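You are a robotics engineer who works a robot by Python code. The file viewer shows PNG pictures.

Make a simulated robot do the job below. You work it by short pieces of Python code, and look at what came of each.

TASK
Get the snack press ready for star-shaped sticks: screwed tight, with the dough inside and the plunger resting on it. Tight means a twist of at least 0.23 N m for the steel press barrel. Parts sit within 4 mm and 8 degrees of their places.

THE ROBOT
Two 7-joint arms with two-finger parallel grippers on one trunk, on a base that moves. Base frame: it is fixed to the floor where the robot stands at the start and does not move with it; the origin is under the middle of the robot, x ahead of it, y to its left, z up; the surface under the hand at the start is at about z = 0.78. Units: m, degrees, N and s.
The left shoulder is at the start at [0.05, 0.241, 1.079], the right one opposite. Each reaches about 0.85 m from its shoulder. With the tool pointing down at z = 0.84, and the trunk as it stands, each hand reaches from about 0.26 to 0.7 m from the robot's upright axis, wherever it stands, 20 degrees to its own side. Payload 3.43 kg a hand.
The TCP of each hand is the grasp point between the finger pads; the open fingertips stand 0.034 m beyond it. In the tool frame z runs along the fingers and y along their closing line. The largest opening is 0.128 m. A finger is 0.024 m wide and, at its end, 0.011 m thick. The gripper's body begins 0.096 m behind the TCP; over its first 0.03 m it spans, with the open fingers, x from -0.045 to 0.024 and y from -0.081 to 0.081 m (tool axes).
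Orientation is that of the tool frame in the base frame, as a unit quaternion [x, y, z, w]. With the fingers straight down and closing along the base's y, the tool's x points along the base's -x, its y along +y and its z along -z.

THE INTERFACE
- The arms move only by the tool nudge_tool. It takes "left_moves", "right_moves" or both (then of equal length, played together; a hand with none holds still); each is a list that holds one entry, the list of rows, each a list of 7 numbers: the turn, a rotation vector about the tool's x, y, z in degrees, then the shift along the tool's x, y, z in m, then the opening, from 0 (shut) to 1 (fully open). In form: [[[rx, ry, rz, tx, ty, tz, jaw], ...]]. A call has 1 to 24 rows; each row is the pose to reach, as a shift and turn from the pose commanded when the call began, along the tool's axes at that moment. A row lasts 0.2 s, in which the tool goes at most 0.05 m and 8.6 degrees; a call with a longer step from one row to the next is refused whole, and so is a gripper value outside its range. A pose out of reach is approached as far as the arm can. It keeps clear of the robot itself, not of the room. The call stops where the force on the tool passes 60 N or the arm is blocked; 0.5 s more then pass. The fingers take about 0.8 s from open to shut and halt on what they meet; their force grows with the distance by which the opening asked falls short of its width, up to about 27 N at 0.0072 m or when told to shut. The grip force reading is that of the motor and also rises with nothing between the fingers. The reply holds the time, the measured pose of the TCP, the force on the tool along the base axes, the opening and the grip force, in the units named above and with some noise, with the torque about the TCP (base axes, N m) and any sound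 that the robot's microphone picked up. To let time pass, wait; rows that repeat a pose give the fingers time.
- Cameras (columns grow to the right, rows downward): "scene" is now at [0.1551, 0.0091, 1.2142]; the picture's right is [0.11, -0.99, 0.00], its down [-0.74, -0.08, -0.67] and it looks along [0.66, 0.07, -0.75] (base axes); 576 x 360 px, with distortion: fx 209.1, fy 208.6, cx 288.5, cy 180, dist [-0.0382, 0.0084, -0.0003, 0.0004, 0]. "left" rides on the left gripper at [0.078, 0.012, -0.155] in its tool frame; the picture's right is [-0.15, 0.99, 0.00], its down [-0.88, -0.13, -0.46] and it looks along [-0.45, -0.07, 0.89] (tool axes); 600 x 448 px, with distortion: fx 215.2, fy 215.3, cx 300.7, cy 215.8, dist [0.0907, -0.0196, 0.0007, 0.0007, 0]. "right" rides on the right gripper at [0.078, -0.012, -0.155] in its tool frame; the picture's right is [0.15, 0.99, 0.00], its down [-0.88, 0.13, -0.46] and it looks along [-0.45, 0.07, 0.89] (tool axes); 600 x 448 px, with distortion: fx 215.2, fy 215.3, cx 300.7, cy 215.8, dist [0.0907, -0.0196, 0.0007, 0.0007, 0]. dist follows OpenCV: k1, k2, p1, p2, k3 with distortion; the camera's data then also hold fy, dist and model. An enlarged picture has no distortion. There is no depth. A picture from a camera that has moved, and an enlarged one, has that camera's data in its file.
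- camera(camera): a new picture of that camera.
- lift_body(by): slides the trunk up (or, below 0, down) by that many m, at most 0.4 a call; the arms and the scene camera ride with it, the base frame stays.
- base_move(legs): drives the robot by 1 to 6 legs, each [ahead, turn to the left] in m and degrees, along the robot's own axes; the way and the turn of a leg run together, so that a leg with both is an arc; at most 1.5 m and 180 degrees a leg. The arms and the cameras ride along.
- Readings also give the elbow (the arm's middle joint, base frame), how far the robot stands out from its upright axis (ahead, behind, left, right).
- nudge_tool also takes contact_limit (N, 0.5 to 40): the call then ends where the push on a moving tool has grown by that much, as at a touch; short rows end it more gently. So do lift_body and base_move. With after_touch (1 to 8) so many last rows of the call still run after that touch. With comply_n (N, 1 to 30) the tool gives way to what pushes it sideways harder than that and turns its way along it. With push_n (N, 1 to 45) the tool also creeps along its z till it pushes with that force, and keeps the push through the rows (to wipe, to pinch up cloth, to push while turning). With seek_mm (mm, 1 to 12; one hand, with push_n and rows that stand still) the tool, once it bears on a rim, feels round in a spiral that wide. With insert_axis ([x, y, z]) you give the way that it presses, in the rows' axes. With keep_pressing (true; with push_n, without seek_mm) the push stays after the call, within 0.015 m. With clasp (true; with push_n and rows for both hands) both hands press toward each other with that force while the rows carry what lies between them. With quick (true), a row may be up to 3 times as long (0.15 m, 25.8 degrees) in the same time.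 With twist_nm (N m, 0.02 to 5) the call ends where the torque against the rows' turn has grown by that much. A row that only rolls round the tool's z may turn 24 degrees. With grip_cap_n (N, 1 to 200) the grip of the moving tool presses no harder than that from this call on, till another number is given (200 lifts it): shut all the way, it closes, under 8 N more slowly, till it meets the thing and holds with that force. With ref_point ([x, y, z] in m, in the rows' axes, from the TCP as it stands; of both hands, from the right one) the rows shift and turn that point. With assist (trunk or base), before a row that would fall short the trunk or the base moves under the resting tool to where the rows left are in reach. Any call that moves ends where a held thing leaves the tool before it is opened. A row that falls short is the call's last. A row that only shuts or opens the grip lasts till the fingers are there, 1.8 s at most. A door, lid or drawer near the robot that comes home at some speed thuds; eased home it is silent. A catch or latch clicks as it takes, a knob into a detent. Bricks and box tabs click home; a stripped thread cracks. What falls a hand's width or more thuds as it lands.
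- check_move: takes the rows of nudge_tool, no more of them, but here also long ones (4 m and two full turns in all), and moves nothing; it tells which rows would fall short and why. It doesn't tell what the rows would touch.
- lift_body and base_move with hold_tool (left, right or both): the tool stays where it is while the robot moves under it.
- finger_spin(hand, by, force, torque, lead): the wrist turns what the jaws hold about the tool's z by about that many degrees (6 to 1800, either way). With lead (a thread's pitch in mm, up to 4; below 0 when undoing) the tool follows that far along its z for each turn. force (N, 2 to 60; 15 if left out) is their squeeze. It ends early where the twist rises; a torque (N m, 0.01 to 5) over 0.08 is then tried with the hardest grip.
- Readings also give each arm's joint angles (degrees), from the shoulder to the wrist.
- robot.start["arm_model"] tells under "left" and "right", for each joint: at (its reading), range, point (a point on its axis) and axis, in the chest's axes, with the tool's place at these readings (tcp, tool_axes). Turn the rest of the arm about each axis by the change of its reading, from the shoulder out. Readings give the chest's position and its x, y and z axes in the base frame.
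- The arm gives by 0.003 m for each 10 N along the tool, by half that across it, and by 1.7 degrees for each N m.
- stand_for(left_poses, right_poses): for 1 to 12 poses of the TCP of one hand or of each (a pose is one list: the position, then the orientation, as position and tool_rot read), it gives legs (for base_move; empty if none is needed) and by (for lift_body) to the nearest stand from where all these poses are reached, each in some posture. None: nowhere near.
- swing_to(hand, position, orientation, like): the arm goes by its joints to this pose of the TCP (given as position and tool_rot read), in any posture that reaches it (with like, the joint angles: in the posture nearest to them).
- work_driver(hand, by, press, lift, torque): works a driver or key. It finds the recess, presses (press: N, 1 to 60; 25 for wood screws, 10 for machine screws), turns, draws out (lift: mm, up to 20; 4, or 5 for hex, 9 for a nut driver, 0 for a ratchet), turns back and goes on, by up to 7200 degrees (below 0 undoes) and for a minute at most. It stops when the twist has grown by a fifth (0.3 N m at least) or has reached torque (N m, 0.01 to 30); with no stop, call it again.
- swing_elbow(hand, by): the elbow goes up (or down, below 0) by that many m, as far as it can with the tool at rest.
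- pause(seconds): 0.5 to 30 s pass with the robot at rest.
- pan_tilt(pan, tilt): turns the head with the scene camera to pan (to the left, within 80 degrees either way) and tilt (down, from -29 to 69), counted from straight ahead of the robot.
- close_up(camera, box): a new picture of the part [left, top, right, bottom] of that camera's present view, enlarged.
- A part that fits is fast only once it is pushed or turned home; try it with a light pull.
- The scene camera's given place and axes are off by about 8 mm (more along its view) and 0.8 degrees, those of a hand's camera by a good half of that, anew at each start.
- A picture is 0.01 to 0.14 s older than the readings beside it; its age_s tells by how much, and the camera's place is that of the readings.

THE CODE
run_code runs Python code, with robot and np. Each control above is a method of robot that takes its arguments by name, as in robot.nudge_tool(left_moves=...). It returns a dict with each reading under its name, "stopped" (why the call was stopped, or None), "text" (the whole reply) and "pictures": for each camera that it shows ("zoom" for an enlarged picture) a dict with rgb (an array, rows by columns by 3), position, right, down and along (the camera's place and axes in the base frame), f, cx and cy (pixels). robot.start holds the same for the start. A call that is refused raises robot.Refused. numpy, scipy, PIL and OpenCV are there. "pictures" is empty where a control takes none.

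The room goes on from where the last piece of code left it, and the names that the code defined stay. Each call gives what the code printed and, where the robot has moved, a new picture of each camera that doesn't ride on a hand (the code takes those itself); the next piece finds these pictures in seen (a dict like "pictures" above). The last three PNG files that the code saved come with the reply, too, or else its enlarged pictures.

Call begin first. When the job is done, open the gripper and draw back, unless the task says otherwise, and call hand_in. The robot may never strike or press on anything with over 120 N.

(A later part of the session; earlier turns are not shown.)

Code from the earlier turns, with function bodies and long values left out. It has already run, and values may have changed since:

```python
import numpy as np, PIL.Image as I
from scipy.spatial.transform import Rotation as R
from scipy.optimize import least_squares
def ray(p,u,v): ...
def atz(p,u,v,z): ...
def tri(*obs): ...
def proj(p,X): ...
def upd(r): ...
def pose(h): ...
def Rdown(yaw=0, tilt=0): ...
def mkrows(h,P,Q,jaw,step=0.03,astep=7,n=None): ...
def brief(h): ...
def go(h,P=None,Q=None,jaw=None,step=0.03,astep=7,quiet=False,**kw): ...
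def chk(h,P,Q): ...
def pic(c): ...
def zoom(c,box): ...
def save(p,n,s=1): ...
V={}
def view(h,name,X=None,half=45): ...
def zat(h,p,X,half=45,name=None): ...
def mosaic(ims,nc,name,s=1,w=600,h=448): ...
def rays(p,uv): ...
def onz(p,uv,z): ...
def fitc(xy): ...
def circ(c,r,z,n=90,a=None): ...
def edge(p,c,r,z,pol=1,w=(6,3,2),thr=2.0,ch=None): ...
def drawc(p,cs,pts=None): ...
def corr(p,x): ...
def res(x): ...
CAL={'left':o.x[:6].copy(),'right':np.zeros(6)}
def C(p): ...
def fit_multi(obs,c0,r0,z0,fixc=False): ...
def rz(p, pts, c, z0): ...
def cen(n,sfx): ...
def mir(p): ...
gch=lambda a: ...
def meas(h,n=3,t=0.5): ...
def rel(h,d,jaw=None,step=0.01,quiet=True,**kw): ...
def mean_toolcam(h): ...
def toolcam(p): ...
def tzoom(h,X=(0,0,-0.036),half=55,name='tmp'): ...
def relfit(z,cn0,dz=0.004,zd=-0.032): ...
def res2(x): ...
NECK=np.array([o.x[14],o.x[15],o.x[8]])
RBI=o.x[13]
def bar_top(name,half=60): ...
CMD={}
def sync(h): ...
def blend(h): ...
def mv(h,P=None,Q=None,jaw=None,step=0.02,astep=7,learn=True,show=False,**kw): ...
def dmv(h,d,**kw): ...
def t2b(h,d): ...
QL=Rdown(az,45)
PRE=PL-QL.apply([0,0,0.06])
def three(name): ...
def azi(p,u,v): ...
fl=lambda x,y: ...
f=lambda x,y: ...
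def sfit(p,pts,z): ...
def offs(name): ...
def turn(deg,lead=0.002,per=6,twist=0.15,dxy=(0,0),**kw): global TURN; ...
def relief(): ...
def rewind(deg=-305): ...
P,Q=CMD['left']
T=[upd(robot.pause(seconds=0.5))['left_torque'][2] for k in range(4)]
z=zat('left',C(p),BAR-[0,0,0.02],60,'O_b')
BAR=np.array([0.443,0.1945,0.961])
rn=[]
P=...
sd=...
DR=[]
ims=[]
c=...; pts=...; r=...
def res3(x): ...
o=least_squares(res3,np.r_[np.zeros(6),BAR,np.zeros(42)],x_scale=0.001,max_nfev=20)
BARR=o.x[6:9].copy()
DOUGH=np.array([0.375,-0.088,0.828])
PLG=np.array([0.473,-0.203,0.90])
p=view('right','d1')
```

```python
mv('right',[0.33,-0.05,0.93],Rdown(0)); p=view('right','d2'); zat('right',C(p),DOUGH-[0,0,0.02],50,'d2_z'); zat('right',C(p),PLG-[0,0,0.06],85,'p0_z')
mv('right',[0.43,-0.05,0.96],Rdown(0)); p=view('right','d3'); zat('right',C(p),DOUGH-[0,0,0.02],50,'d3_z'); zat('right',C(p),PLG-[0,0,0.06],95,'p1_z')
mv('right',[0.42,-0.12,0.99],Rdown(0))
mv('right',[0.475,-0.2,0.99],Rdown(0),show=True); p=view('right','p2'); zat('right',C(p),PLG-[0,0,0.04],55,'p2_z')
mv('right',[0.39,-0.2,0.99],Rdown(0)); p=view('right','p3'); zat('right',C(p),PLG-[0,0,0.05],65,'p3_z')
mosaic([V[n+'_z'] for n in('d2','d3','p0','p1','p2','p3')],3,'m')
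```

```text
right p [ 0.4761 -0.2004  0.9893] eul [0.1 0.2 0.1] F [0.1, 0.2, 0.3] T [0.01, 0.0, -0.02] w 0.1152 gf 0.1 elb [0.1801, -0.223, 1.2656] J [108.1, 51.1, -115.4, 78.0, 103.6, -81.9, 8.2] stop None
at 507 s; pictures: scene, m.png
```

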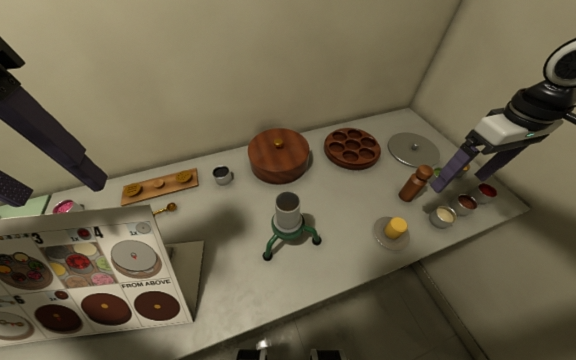

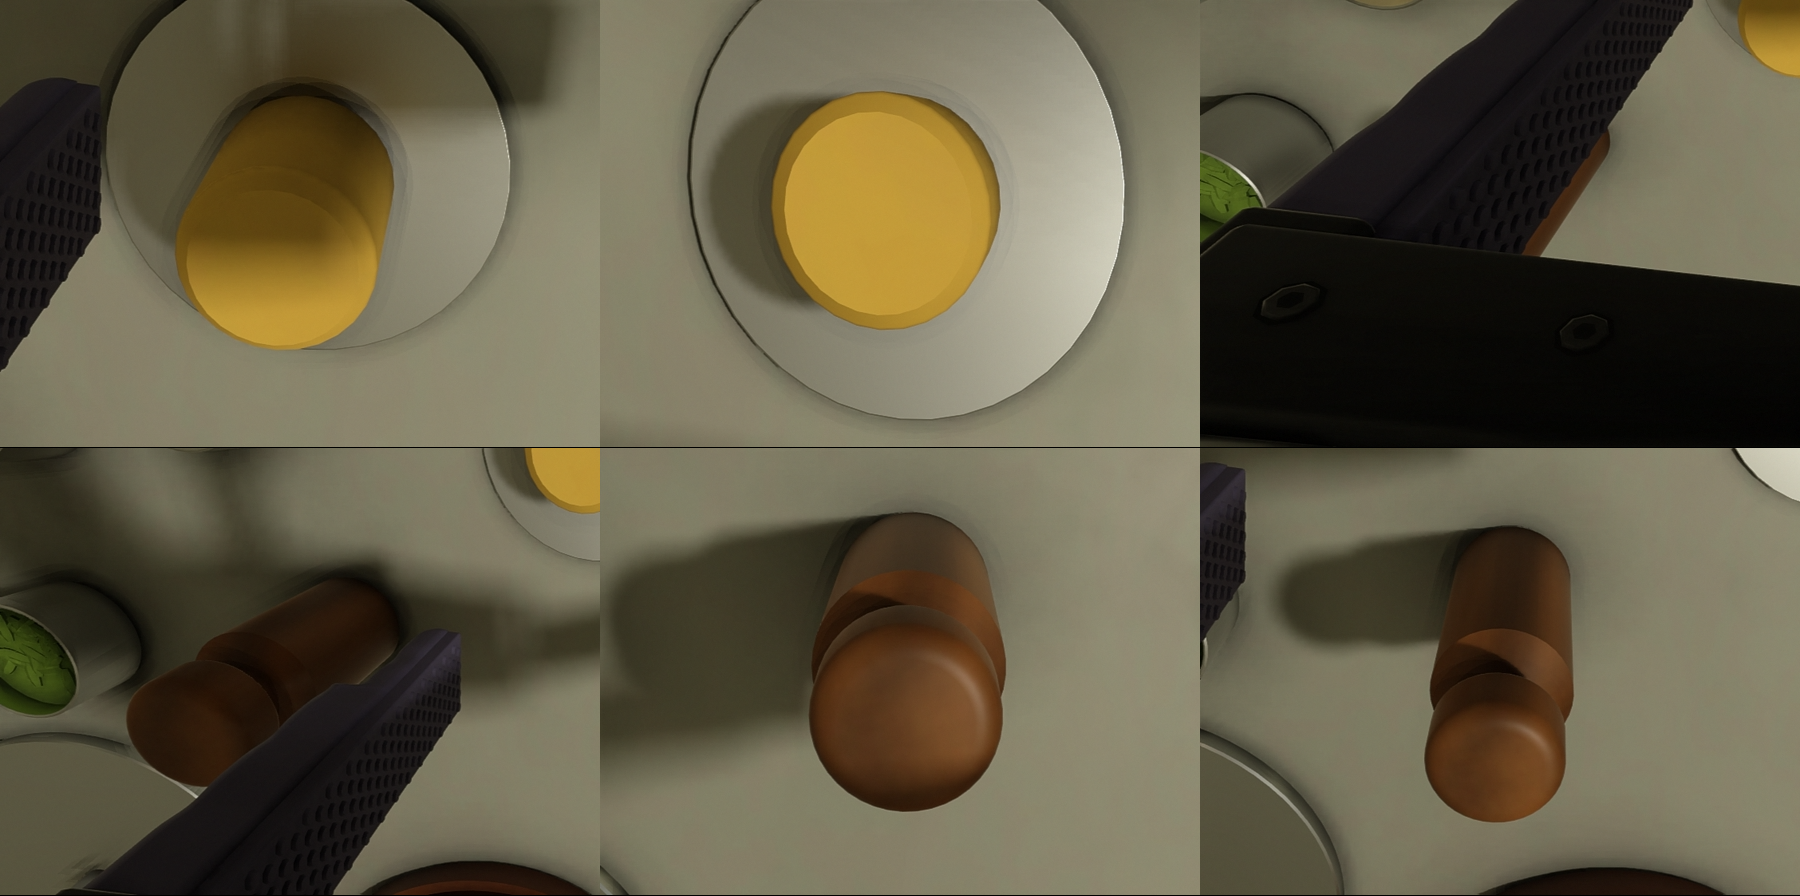

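```python
sD={'d1':np.array([(301,385),(440,251),(579,385),(440,520)])/1.5,'d2':np.array([(187,262),(272,190),(361,270),(276,346)]),'d3':np.array([(785-600,210),(872-600,112),(963-600,215),(878-600,315)])}
obsD=[(C(V[n+'_z']),sD[n]) for n in sD]
x,e=fit_multi(obsD,DOUGH[:2],0.018,0.83); print('dough top',x,e); DOUGH=x[:3].copy()
p=C(V['d1_z']); c=fitc(onz(p,sD['d1'],x[2])[:,:2])[0]
print('shoulder',rz(p,np.array([(280,375),(440,215),(604,375),(440,531)])/1.5,c,0.82))
print('bottom near edge', [ (z,np.linalg.norm(onz(p,np.array([(440,143),(520,170),(370,165)])/1.5,z)[:,:2]-c,axis=1)) for z in(0.78,0.785,0.79)])
p=C(V['d2_z']); c=fitc(onz(p,sD['d2'],x[2])[:,:2])[0]
print('bottom near edge', [ (z,np.linalg.norm(onz(p,np.array([(305,96),(360,117),(260,108)]),z)[:,:2]-c,axis=1)) for z in(0.78,0.785,0.79)])
# plunger shoulder
sP={'p2':np.array([(812-600,662-448),(840-600,598-448),(910-600,570-448),(980-600,600-448),(1006-600,665-448)]),'p3':np.array([(1430-1200,690-448),(1455-1200,643-448),(1503-1200,629-448),(1553-1200,650-448),(1574-1200,695-448)]),'p1':np.array([(197,657-448),(215,635-448),(250,631-448),(290,655-448),(311,685-448)])}
x,e=fit_multi([(C(V[n+'_z']),sP[n]) for n in sP],PLG[:2],0.022,0.87); print('plunger shoulder',x,e); PS=x
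sK={'p2':np.array([(809-600,715-448),(1002-600,715-448),(907-600,811-448),(835-600,780-448),(975-600,783-448)]),'p3':np.array([(1425-1200,760-448),(1565-1200,760-448),(1496-1200,822-448),(1445-1200,803-448),(1545-1200,803-448)]),'p1':np.array([(127,720-448),(150,765-448),(200,786-448),(137,692-448)])}
x,e=fit_multi([(C(V[n+'_z']),sK[n]) for n in sK],PLG[:2],0.02,0.90); print('knob silhouette',x,e)
for n,pt in(('p2',[(912-600,513-448)]),('p3',[(1510-1200,527-448)])):
    print([(z,np.linalg.norm(onz(C(V[n+'_z']),pt,z)[:,:2]-PS[:2],axis=1)) for z in(0.78,0.785)])
s=pic('scene'); uu,vv=proj(s,PLG-[0,0,0.06])[0]; save(zoom('scene',[uu-45,vv-28,uu+45,vv+28]),'s',1.6)
```

```text
dough top [ 0.3757 -0.0891  0.8328  0.0183] 0.00013532324807803177
shoulder (array([0.0217, 0.828 ]), np.float64(0.00022097383644049257))
bottom near edge [(0.78, array([0.0219, 0.0212, 0.0218])), (0.785, array([0.0228, 0.022 , 0.0225])), (0.79, array([0.0238, 0.0228, 0.0233]))]
bottom near edge [(0.78, array([0.0217, 0.0215, 0.0214])), (0.785, array([0.0233, 0.0231, 0.0224])), (0.79, array([0.025 , 0.0248, 0.0235]))]
plunger shoulder [ 0.47   -0.201   0.8695  0.0224] 0.00021641969489659754
knob silhouette [ 0.4703 -0.2009  0.9087  0.0196] 0.00022474659846029137
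[(0.78, array([0.0217])), (0.785, array([0.0224]))]
[(0.78, array([0.0218])), (0.785, array([0.0237]))]
at 507 s; pictures: s.png
```

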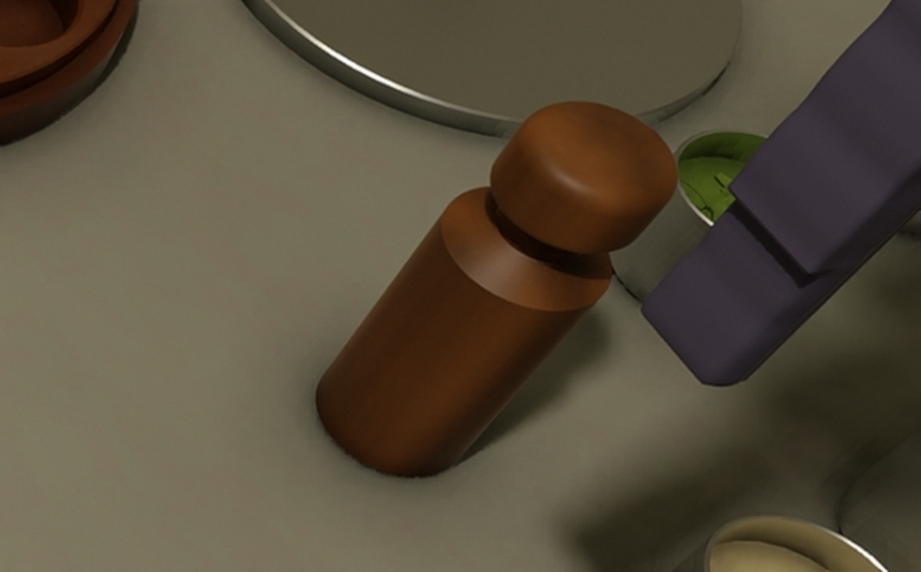

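```python
mv('right',[0.378,-0.09,0.96],Rdown(0),jaw=0.07/0.128)
mv('right',[*DOUGH[:2],0.89],Rdown(0),step=0.015)
mv('right',[*DOUGH[:2],0.87],Rdown(0),step=0.008)
mv('right',[*DOUGH[:2],0.851],Rdown(0),step=0.004,show=True)
def dough_tool(name,zt=None):
    z=tzoom('right',(0,0,-0.025),60,name); t=toolcam(z)
    if zt is None: zt=DOUGH[2]-CMD['right'][0][2]
    pts,c,r=edge(t,[0,0],0.0183,zt,0,(10,5,3,2),0.5,gch); print(name,c,r,len(pts))
    return drawc(t,[],pts),c
im,c=dough_tool('d4'); save(im,'t',1.6)
```

```text
right p [ 0.3771 -0.0889  0.8508] eul [ 0.2 -0.1 -0. ] F [-0.2, -1.0, 0.1] T [0.02, 0.02, -0.02] w 0.0701 gf 0.0 elb [0.156, -0.2387, 1.2244] J [98.6, 57.1, -124.4, 110.8, 84.4, -62.9, 38.4] stop None
d4 [0.0009 0.001 ] 0.019010051022808387 74
at 513 s; pictures: scene, t.png
```

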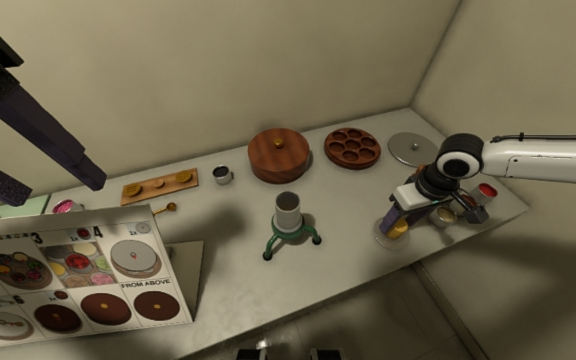

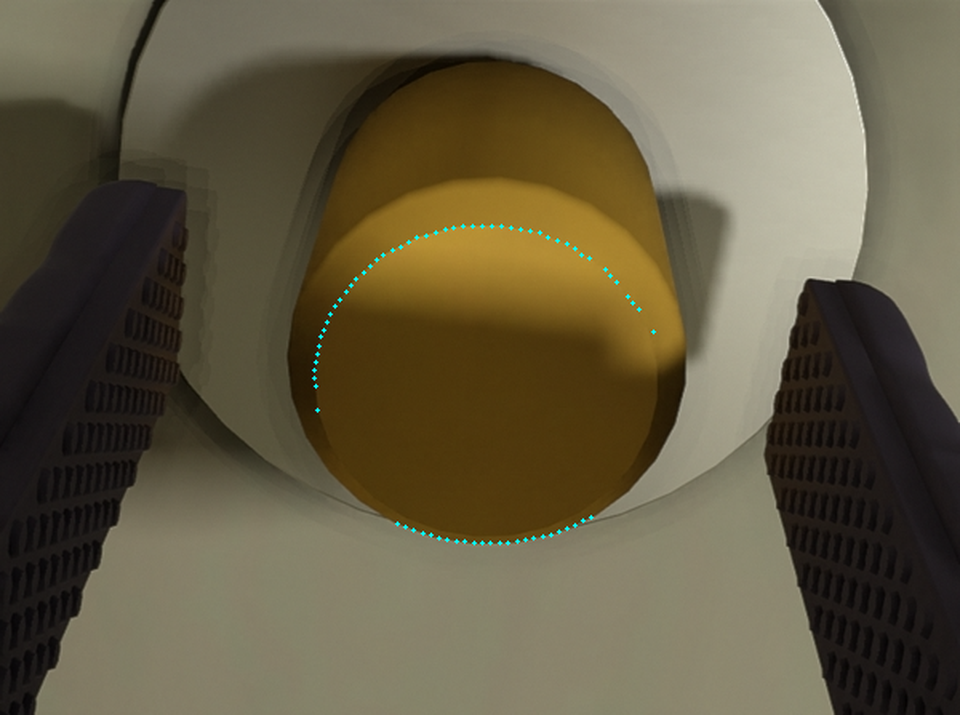

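```python
t=toolcam(V['d4_z']); print(fitc(onz(t,np.array([(315,380),(485,226),(657,380),(486,537)])/1.6,-0.018)[:,:2]))
dmv('right',[0.0003,0.0008,0])
mv('right',jaw=0.0,grip_cap_n=6,learn=False); upd(robot.pause(seconds=1.0)); brief('right')
dmv('right',[0,0,0.015],step=0.003); print(meas('right',2))
dmv('right',[0,0,0.04],step=0.01,show=True)
z=tzoom('right',(0,0,-0.025),60,'d5'); save(z,'t',1.6)
s=pic('scene'); uu,vv=proj(s,CMD['right'][0]-[0,0,0.05])[0]; save(zoom('scene',[uu-45,vv-28,uu+45,vv+28]),'s',1.6)
```

```text
(array([0.0004, 0.0008]), np.float64(0.01855518508324844))
right p [ 0.3759 -0.0883  0.8516] eul [ 0.2 -0.1 -0. ] F [0.1, 0.7, 0.7] T [-0.01, 0.02, -0.01] w 0.0418 gf 7.9 elb [0.1563, -0.2387, 1.2228] J [98.5, 56.9, -124.4, 110.9, 84.4, -62.9, 38.6] stop None
(array([ 0.3749, -0.0893,  0.8661]), array([ 0.04 , -0.17 , -0.985]), array([0., 0., 0.]))
right p [ 0.3748 -0.0876  0.9062] eul [ 0.2 -0.1 -0. ] F [0.2, 0.0, -0.5] T [0.05, -0.02, -0.03] w 0.0418 gf 7.8 elb [0.1404, -0.244, 1.2384] J [104.6, 60.1, -120.6, 114.3, 89.2, -70.6, 37.1] stop None
at 521 s; pictures: scene, t.png, s.png
```

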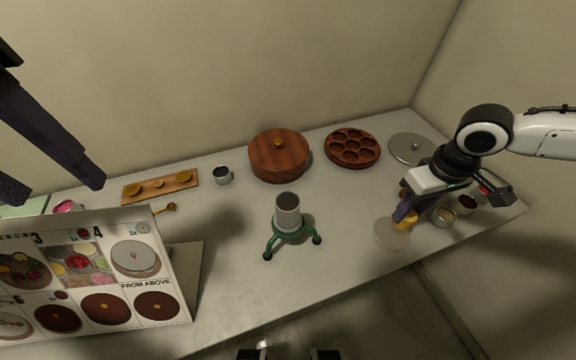

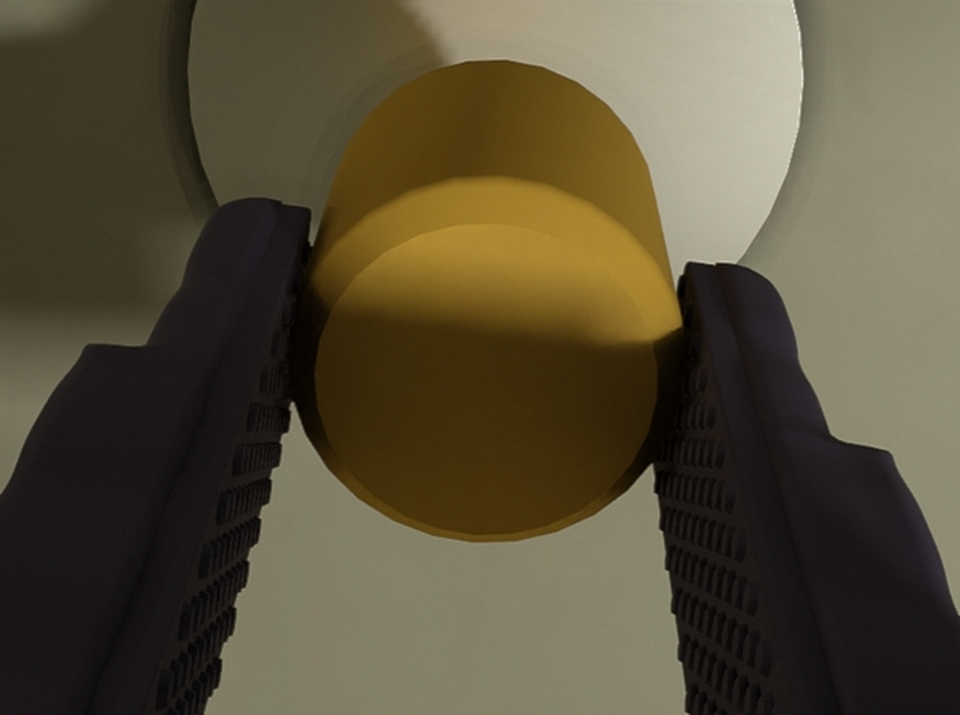

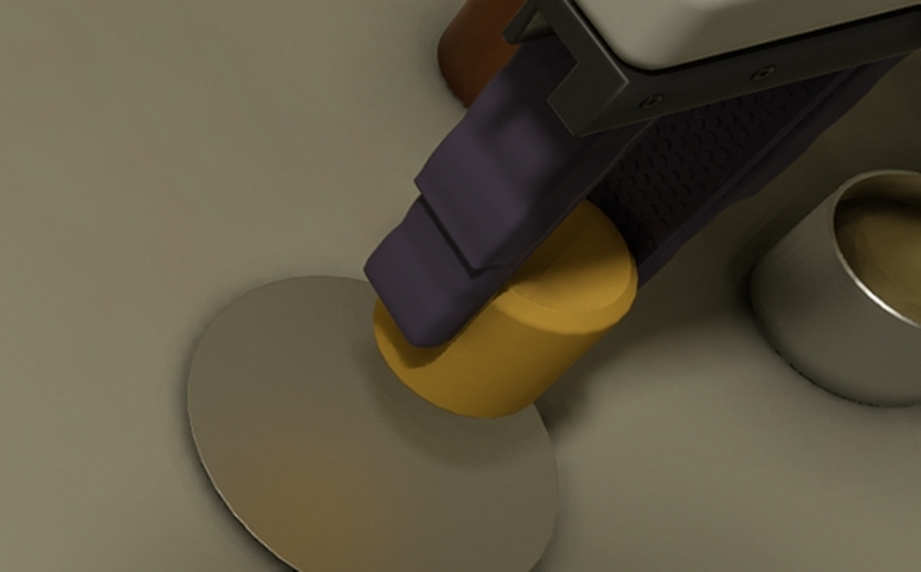

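```python
t=toolcam(V['d5_z']); cD,rD=fitc(onz(t,np.array([(315,379),(485,224),(657,379),(486,535)])/1.6,-0.0175)[:,:2]); print(cD,rD)
mv('right',[0.38,-0.07,1.06],Rdown(0),step=0.02)
mv('right',[0.47,0.193,1.055],Rdown(0),step=0.02)
def mouth(name,half=55):
    p=view('right',name); z=zat('right',C(p),BARR,half,name+'_b'); q=C(z)
    pts,c,r=edge(q,BARR[:2],RBI,BARR[2],1,(7,4,3,2)); t=toolcam(z)
    zt_=BARR[2]-CMD['right'][0][2]; c1,r1=fitc(onz(t,pts,zt_)[:,:2])
    print(name,'world',c,round(r,5),len(pts),'tool',c1,round(r1,5),'=> cmd',CMD['right'][0][:2]+c1)
    return drawc(q,[],pts),c1
im1,c=mouth('e1')
mv('right',[BARR[0]-cD[0],BARR[1]-cD[1],1.045],Rdown(0),step=0.008)
mv('right',[BARR[0]-cD[0],BARR[1]-cD[1],1.034],Rdown(0),step=0.004,show=True)
im2,c=mouth('e2')
s=pic('scene'); uu,vv=proj(s,BARR+[0,0,0.01])[0]; zs=zoom('scene',[uu-45,vv-28,uu+45,vv+28])
mosaic([im1,im2],2,'m',1.4); save(zs,'s',1.6)
```

```text
[-0.      0.0008] 0.018483829327970526
e1 world [0.4428 0.1933] 0.02463 91 tool [-0.0274  0.0014] 0.02468 => cmd [0.4426 0.1945]
right p [0.4434 0.1911 1.0334] eul [-0.3  0.   0.1] F [-0.4, -0.1, -0.9] T [-0.03, -0.02, 0.0] w 0.0418 gf 7.6 elb [0.3023, -0.0673, 1.3276] J [114.6, 12.3, -105.7, 98.8, 112.7, -77.2, 65.9] stop None
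e2 world [0.4423 0.1932] 0.02456 57 tool [-0.0007  0.0023] 0.02468 => cmd [0.4422 0.1946]
at 530 s; pictures: scene, m.png, s.png
```

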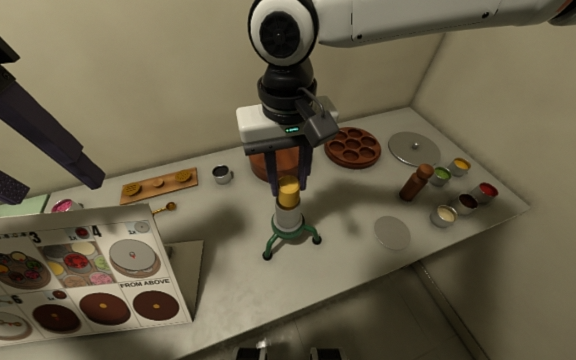

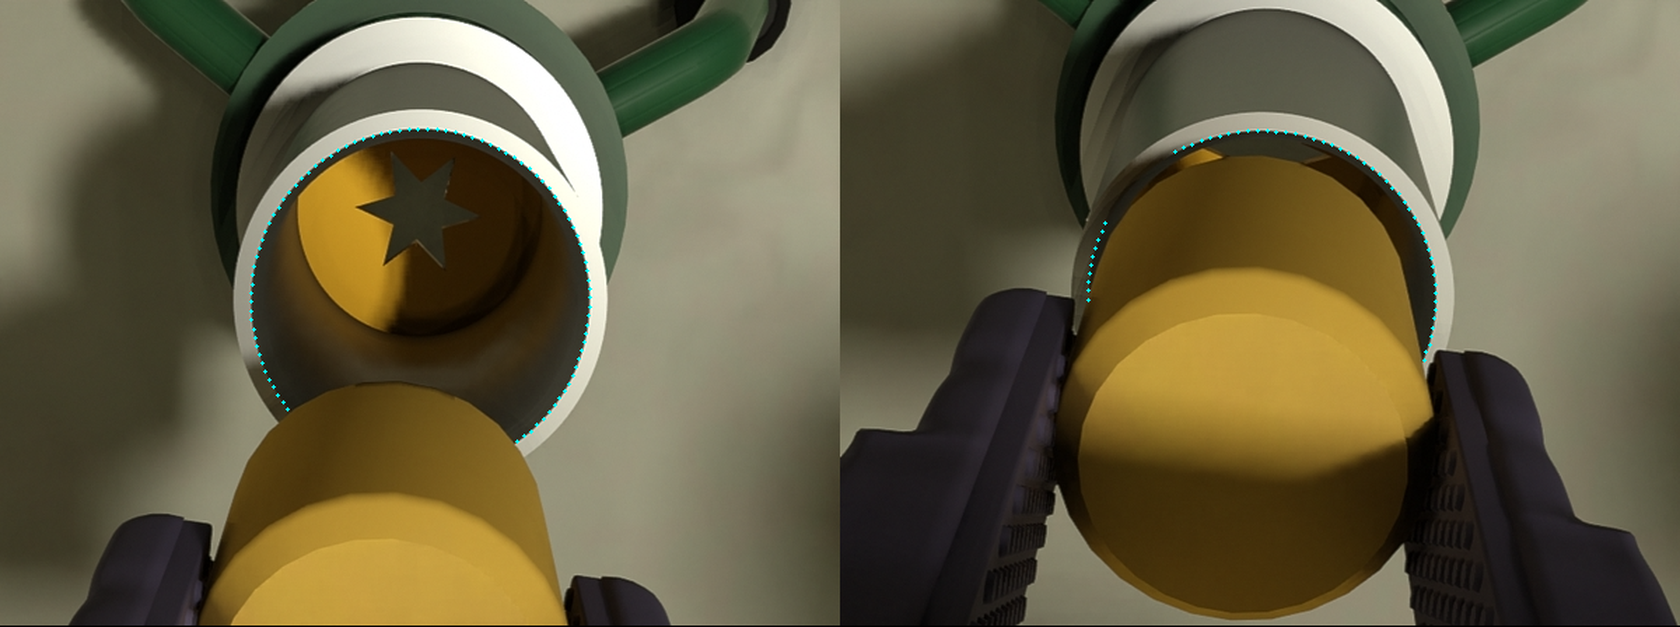

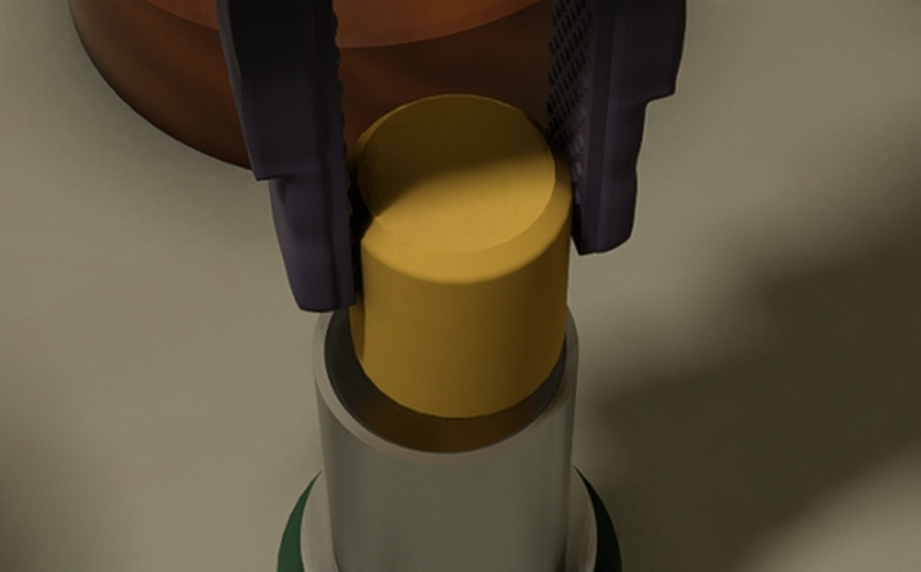

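```python
dmv('right',[-0.0005,0.0013,-0.004],learn=False,step=0.002)
r=mv('right',[*CMD['right'][0][:2],1.018],step=0.002,contact_limit=3,learn=False); print(meas('right',2))
im1,c=mouth('e3')
if not r['stopped']:
    r=mv('right',[*CMD['right'][0][:2],0.9975],step=0.002,contact_limit=3,learn=False); print(meas('right',2))
z=tzoom('right',(0,0,-0.03),60,'e4')
s=pic('scene'); uu,vv=proj(s,BARR+[0,0,0.01])[0]; zs=zoom('scene',[uu-45,vv-28,uu+45,vv+28])
mosaic([im1,z],2,'m',1.4); save(zs,'s',1.6)
```

```text
(array([0.4434, 0.1946, 1.0181]), array([ 2.145, -0.505, -0.255]), array([0., 0., 0.]))
e3 world [0.4415 0.1945] 0.02453 63 tool [-0.0015  0.0001] 0.02464 => cmd [0.4409 0.1937]
right p [0.4438 0.1944 1.0071] eul [-0.3 -0.2  0. ] F [1.2, -0.3, -0.5] T [-0.03, -0.06, -0.01] w 0.0418 gf 7.4 elb [0.312, -0.0653, 1.32] J [112.8, 11.3, -108.1, 99.4, 110.5, -74.1, 66.9] stop stopped in row 8 (right hand): the force on the tool changed by as much as was asked; the commanded pose now lies on the row's line, as far along as the tool got
(array([0.4435, 0.1926, 1.0082]), array([ 2.11,  0.46, -1.42]), array([0.    , 0.0001, 0.    ]))
at 537 s; pictures: scene, m.png, s.png
```

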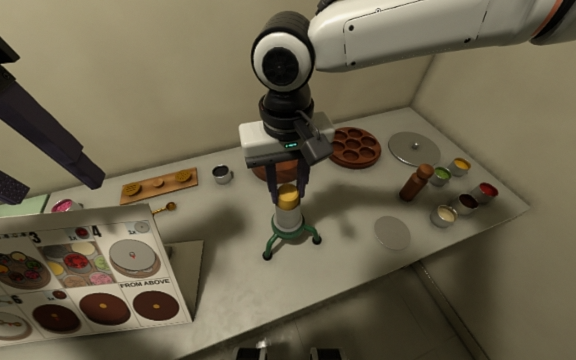

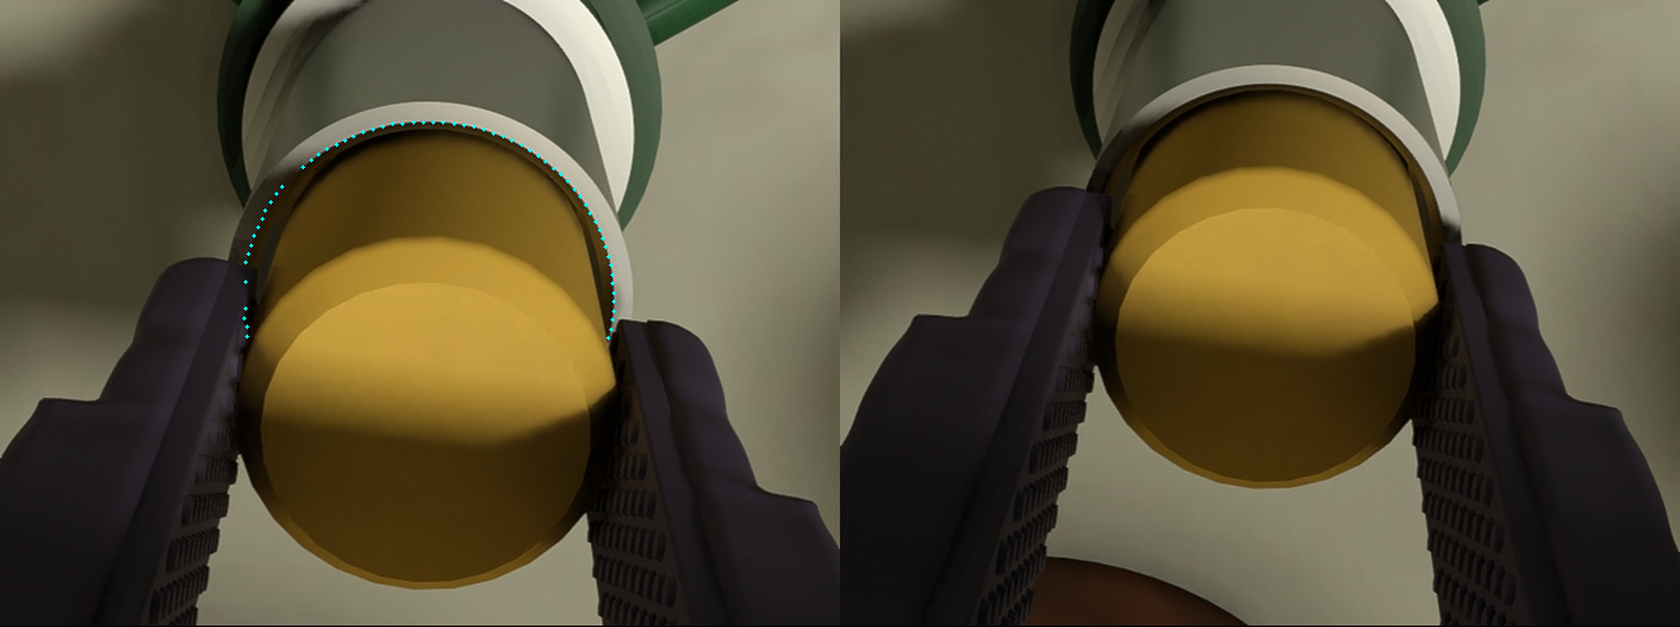

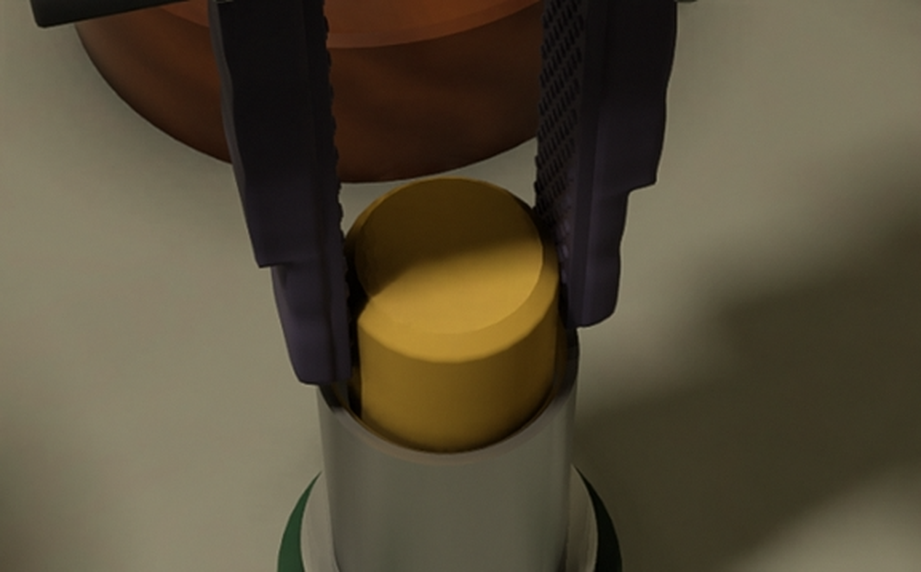

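```python
for i in range(4):
    F=meas('right',2)[1]; print(F)
    if np.linalg.norm(F[:2])<0.7: break
    dmv('right',[*(F[:2]/np.linalg.norm(F[:2])*0.0007),0],learn=False)
r=mv('right',[*CMD['right'][0][:2],0.998],step=0.0015,contact_limit=4,learn=False); print(meas('right',2),CMD['right'][0])
z=tzoom('right',(0,0,-0.03),60,'e4'); save(z,'t',1.5)
```

```text
[ 2.435  0.93  -1.3  ]
[ 0.54  0.27 -0.59]
(array([0.4441, 0.1941, 0.999 ]), array([ 0.16,  0.04, -0.71]), array([0., 0., 0.])) [0.4431 0.1938 0.998 ]
at 543 s; pictures: scene, t.png
```

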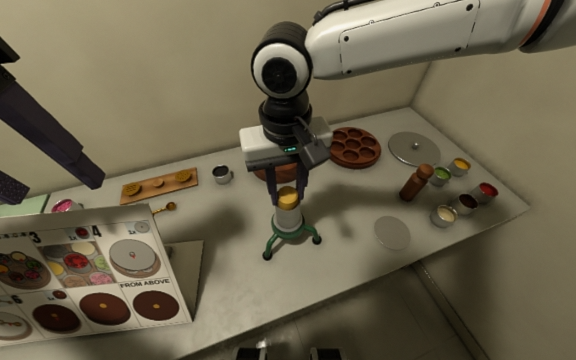

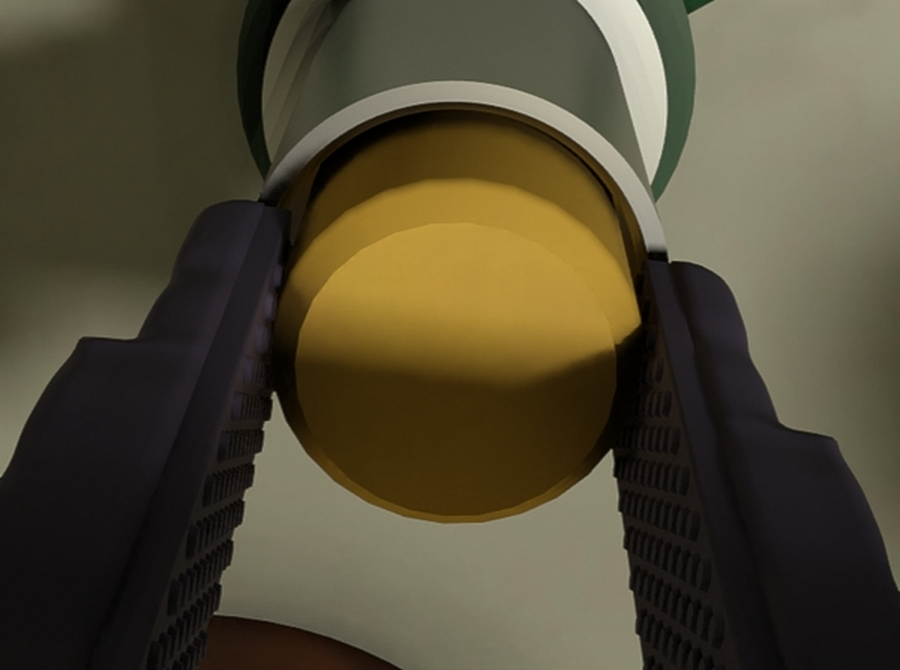

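```python
dmv('right',[0,0,-0.0015],step=0.001,learn=False); print(meas('right',2))
r=mv('right',jaw=0.055/0.128,learn=False,show=True); print(r['text'].split('\n')[-2:])
upd(robot.pause(seconds=1))
dmv('right',[0,0,0.03],step=0.01)
mv('right',[0.505,0.2,1.03],Rdown(0),jaw=0.068/0.128)
p=view('right','f1'); z1=zat('right',C(p),BARR-[0,0,0.02],60,'f1_z')
mv('right',[0.445,0.195,1.03],Rdown(0))
p=view('right','f2'); z2=zat('right',C(p),BARR-[0,0,0.02],60,'f2_z')
mosaic([drawc(C(z),[(BARR[:2],0.0183,0.925)]) for z in(z1,z2)],2,'m',1.4)
```

```text
(array([0.4439, 0.1951, 0.9978]), array([-0.115,  0.1  , -0.875]), array([0., 0., 0.]))
right p [0.4439 0.1951 0.9978] eul [-0.3 -0.1  0. ] F [-0.2, -0.3, 0.2] T [0.0, 0.01, 0.0] w 0.0546 gf 0.1 elb [0.3133, -0.0651, 1.3113] J [111.7, 11.0, -108.7, 99.3, 109.5, -73.3, 67.1] stop None
['chest axes: [[0.9656, -0.2599, 0.0], [0.2599, 0.9656, 0.0], [0.0, 0.0, 1.0]]', 'head pan, tilt: [0.1, 52.0]']
at 551 s; pictures: scene, m.png
```

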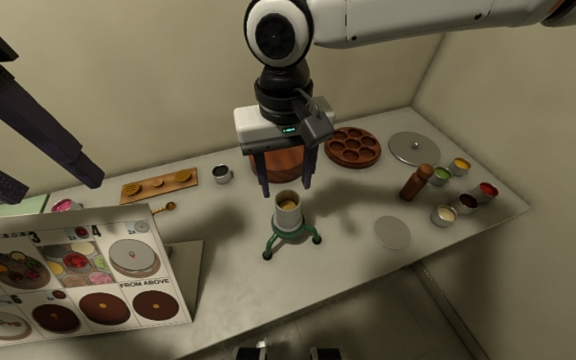

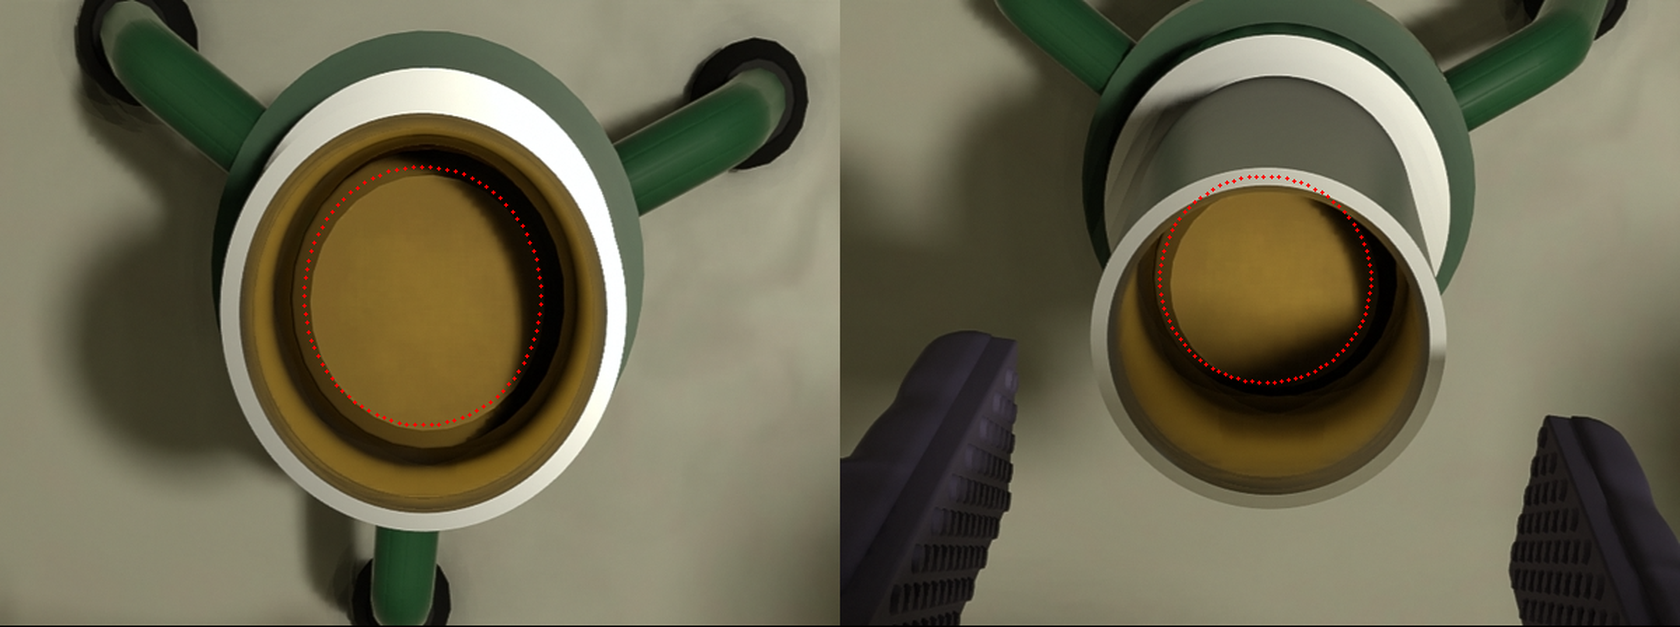

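```python
mv('right',[0.45,0.1,1.04],Rdown(0))
mv('right',[PS[0],PS[1],1.0],Rdown(0),step=0.025)
mv('right',[PS[0],PS[1],0.955],Rdown(0),step=0.01)
z0=tzoom('right',(0,0,-0.07),60,'g0')
mv('right',[PS[0],PS[1],0.915],Rdown(0),step=0.006,contact_limit=5)
mv('right',[PS[0],PS[1],0.878],Rdown(0),step=0.006,contact_limit=5,show=True)
z=tzoom('right',(0,0,-0.02),90,'g1')
t=toolcam(z); dz=CMD['right'][0][2]
save(drawc(t,[((0,0),0.0224,0.8695-dz),((0,0),0.0196,0.9087-dz),((0,0),0.022,0.781-dz)]),'t',1.8)
```

```text
right p [ 0.47   -0.2007  0.8779] eul [0.2 0.1 0. ] F [-0.5, 0.4, 0.3] T [0.01, 0.01, -0.02] w 0.0677 gf 0.1 elb [0.1871, -0.2255, 1.22] J [96.8, 50.5, -118.0, 77.2, 99.8, -69.0, 8.5] stop None
at 562 s; pictures: scene, t.png
```

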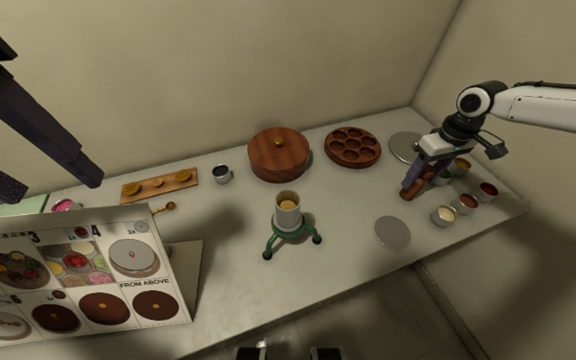

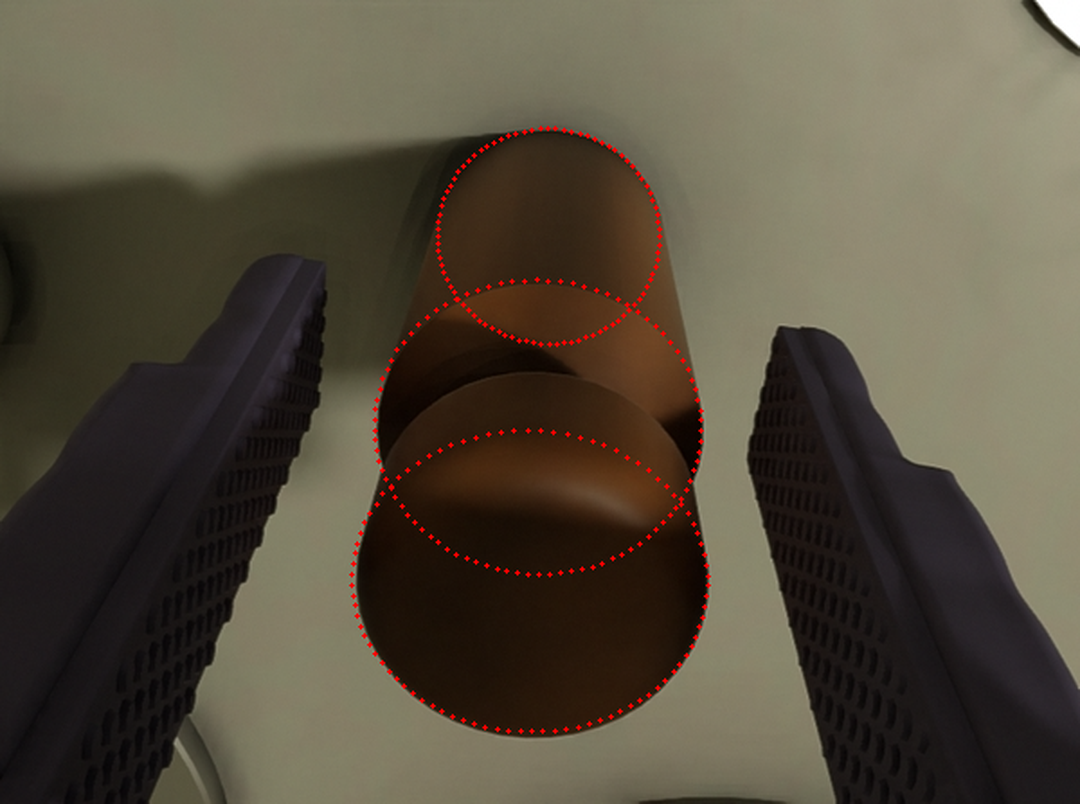

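```python
mv('right',jaw=0.0,grip_cap_n=15,learn=False); upd(robot.pause(seconds=1.0)); brief('right')
dmv('right',[0,0,0.015],step=0.003); print(meas('right',2))
mv('right',[PS[0],PS[1],1.0],Rdown(0),step=0.015)
mv('right',[0.46,-0.1,1.09],Rdown(0),step=0.02)
z=tzoom('right',(0,0,-0.02),90,'g2'); t=toolcam(z)
im0=drawc(t,[((0,0),0.0224,0.8695-dz),((0,0),0.0196,0.9087-dz),((0,0),0.022,0.781-dz)])
mv('right',[0.47,0.193,1.085],Rdown(0),step=0.02)
im1,c=mouth('h1')
mv('right',[0.4429,0.1942,1.075],Rdown(0),step=0.008)
mv('right',[0.4429,0.1942,1.063],Rdown(0),step=0.004,show=True)
im2,c=mouth('h2')
s=pic('scene'); uu,vv=proj(s,BARR+[0,0,0.01])[0]; zs=zoom('scene',[uu-45,vv-28,uu+45,vv+28])
mosaic([im0,im1,im2,zs],2,'m',1.4)
```

```text
right p [ 0.4703 -0.2007  0.8783] eul [0.1 0.  0. ] F [0.6, -0.6, 0.5] T [-0.01, -0.03, 0.0] w 0.0443 gf 13.1 elb [0.1871, -0.2255, 1.22] J [96.8, 50.5, -117.9, 77.2, 99.7, -69.0, 8.7] stop None
(array([ 0.4708, -0.2012,  0.8925]), array([ 0.1 , -0.22, -0.87]), array([0.    , 0.0001, 0.    ]))
h1 world [0.4427 0.1939] 0.02458 88 tool [-0.0271  0.0015] 0.0247 => cmd [0.4429 0.1946]
right p [0.4446 0.1933 1.0636] eul [0.1 0.1 0. ] F [0.1, -0.1, -1.0] T [0.02, 0.0, 0.0] w 0.0443 gf 13.8 elb [0.2968, -0.0646, 1.3444] J [118.1, 12.0, -104.8, 97.1, 116.6, -79.3, 63.7] stop None
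h2 world [0.4409 0.1931] 0.02518 46 tool [-0.0011  0.0003] 0.02522 => cmd [0.442  0.1944]
at 577 s; pictures: scene, m.png
```

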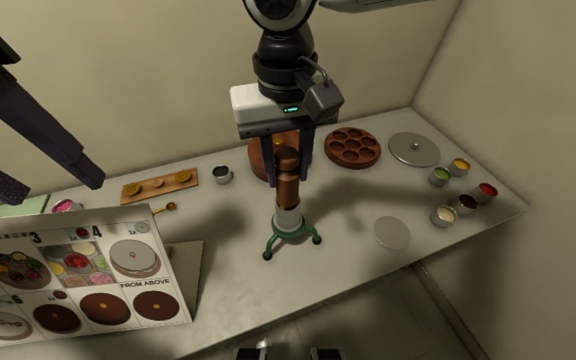

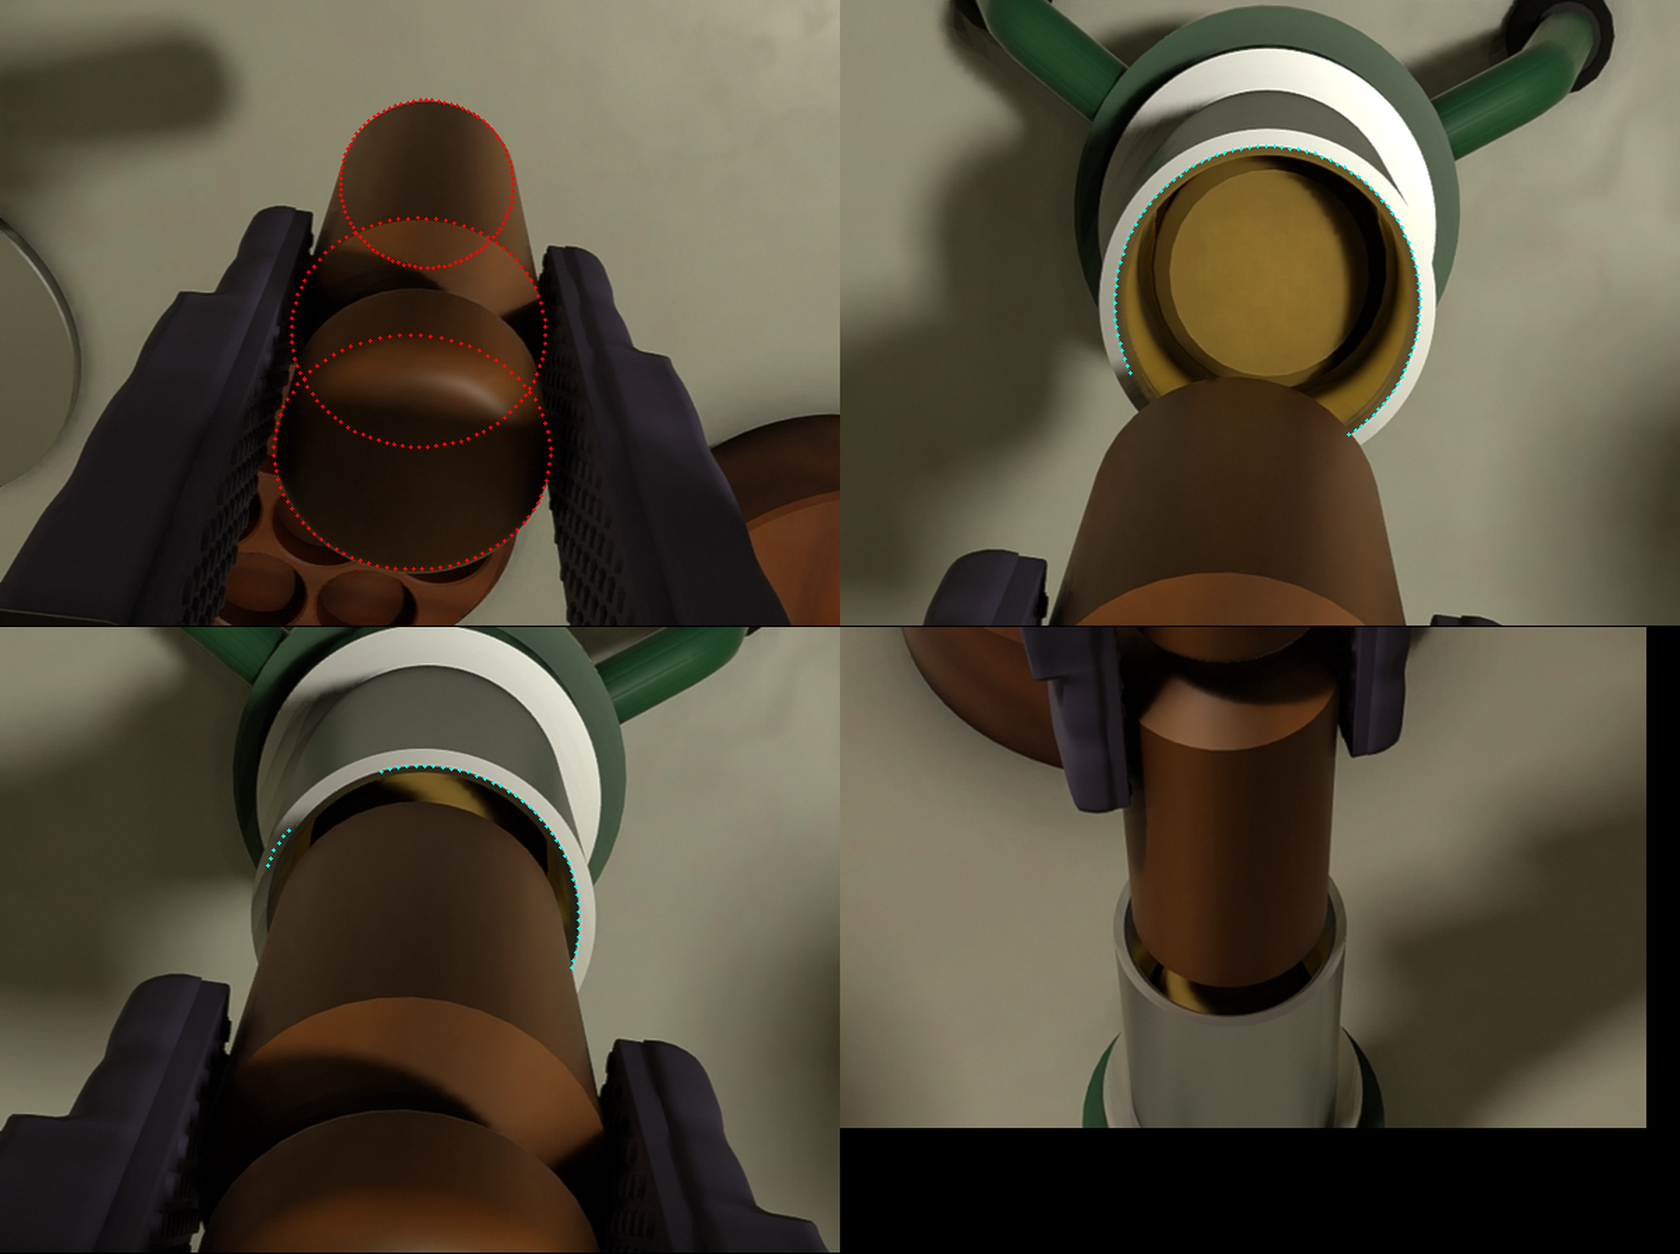

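```python
dmv('right',[-0.0005,0,0],learn=False)
for zt in(1.056,1.050,1.042,1.034,1.027,1.018):
    r=mv('right',[*CMD['right'][0][:2],zt],step=0.001,contact_limit=3,learn=False)
    P,F,_=meas('right',2); print(zt,P,F)
    if F[2]>1.0 or (r['stopped'] and P[2]<1.026): break
    if np.linalg.norm(F[:2])>0.7:
        dmv('right',[*(F[:2]/np.linalg.norm(F[:2])*0.0005),0],learn=False); print('  relief',meas('right',2)[1])
s=pic('scene'); uu,vv=proj(s,BARR+[0,0,0.03])[0]; zs=zoom('scene',[uu-55,vv-34,uu+55,vv+34]); save(zs,'s',1.6)
```

```text
1.056 [0.4425 0.1942 1.0568] [ 0.045  0.06  -1.31 ]
1.05 [0.4433 0.1935 1.0504] [-0.375 -0.07  -1.205]
1.042 [0.443  0.1935 1.043 ] [-1.23   0.12  -0.685]
  relief [-0.565  0.025 -1.03 ]
1.034 [0.4426 0.1941 1.0349] [-0.08  -0.005 -1.29 ]
right p [0.4428 0.1942 1.0283] eul [ 0.1 -0.2 -0.1] F [0.7, 0.0, 0.4] T [-0.02, -0.05, 0.0] w 0.0443 gf 12.6 elb [0.3059, -0.0641, 1.3342] J [115.8, 11.4, -107.8, 98.9, 113.8, -75.1, 65.2] stop stopped in row 7 (right hand): the force on the tool changed by as much as was asked; the commanded pose now lies on the row's line, as far along as the tool got
1.027 [0.4428 0.1942 1.0283] [-0.185 -0.015  0.1  ]
right p [0.4427 0.1942 1.0283] eul [ 0.1 -0.2 -0. ] F [0.6, -1.0, 1.0] T [-0.02, 0.04, -0.02] w 0.0443 gf 13.1 elb [0.3036, -0.0636, 1.3341] J [115.7, 11.4, -107.8, 98.9, 113.7, -75.1, 65.2] stop stopped in row 4 (right hand): the force on the tool changed by as much as was asked; the commanded pose now lies on the row's line, as far along as the tool got
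1.018 [0.4428 0.1942 1.0283] [-0.03   0.015  0.325]
at 596 s; pictures: scene, s.png
```

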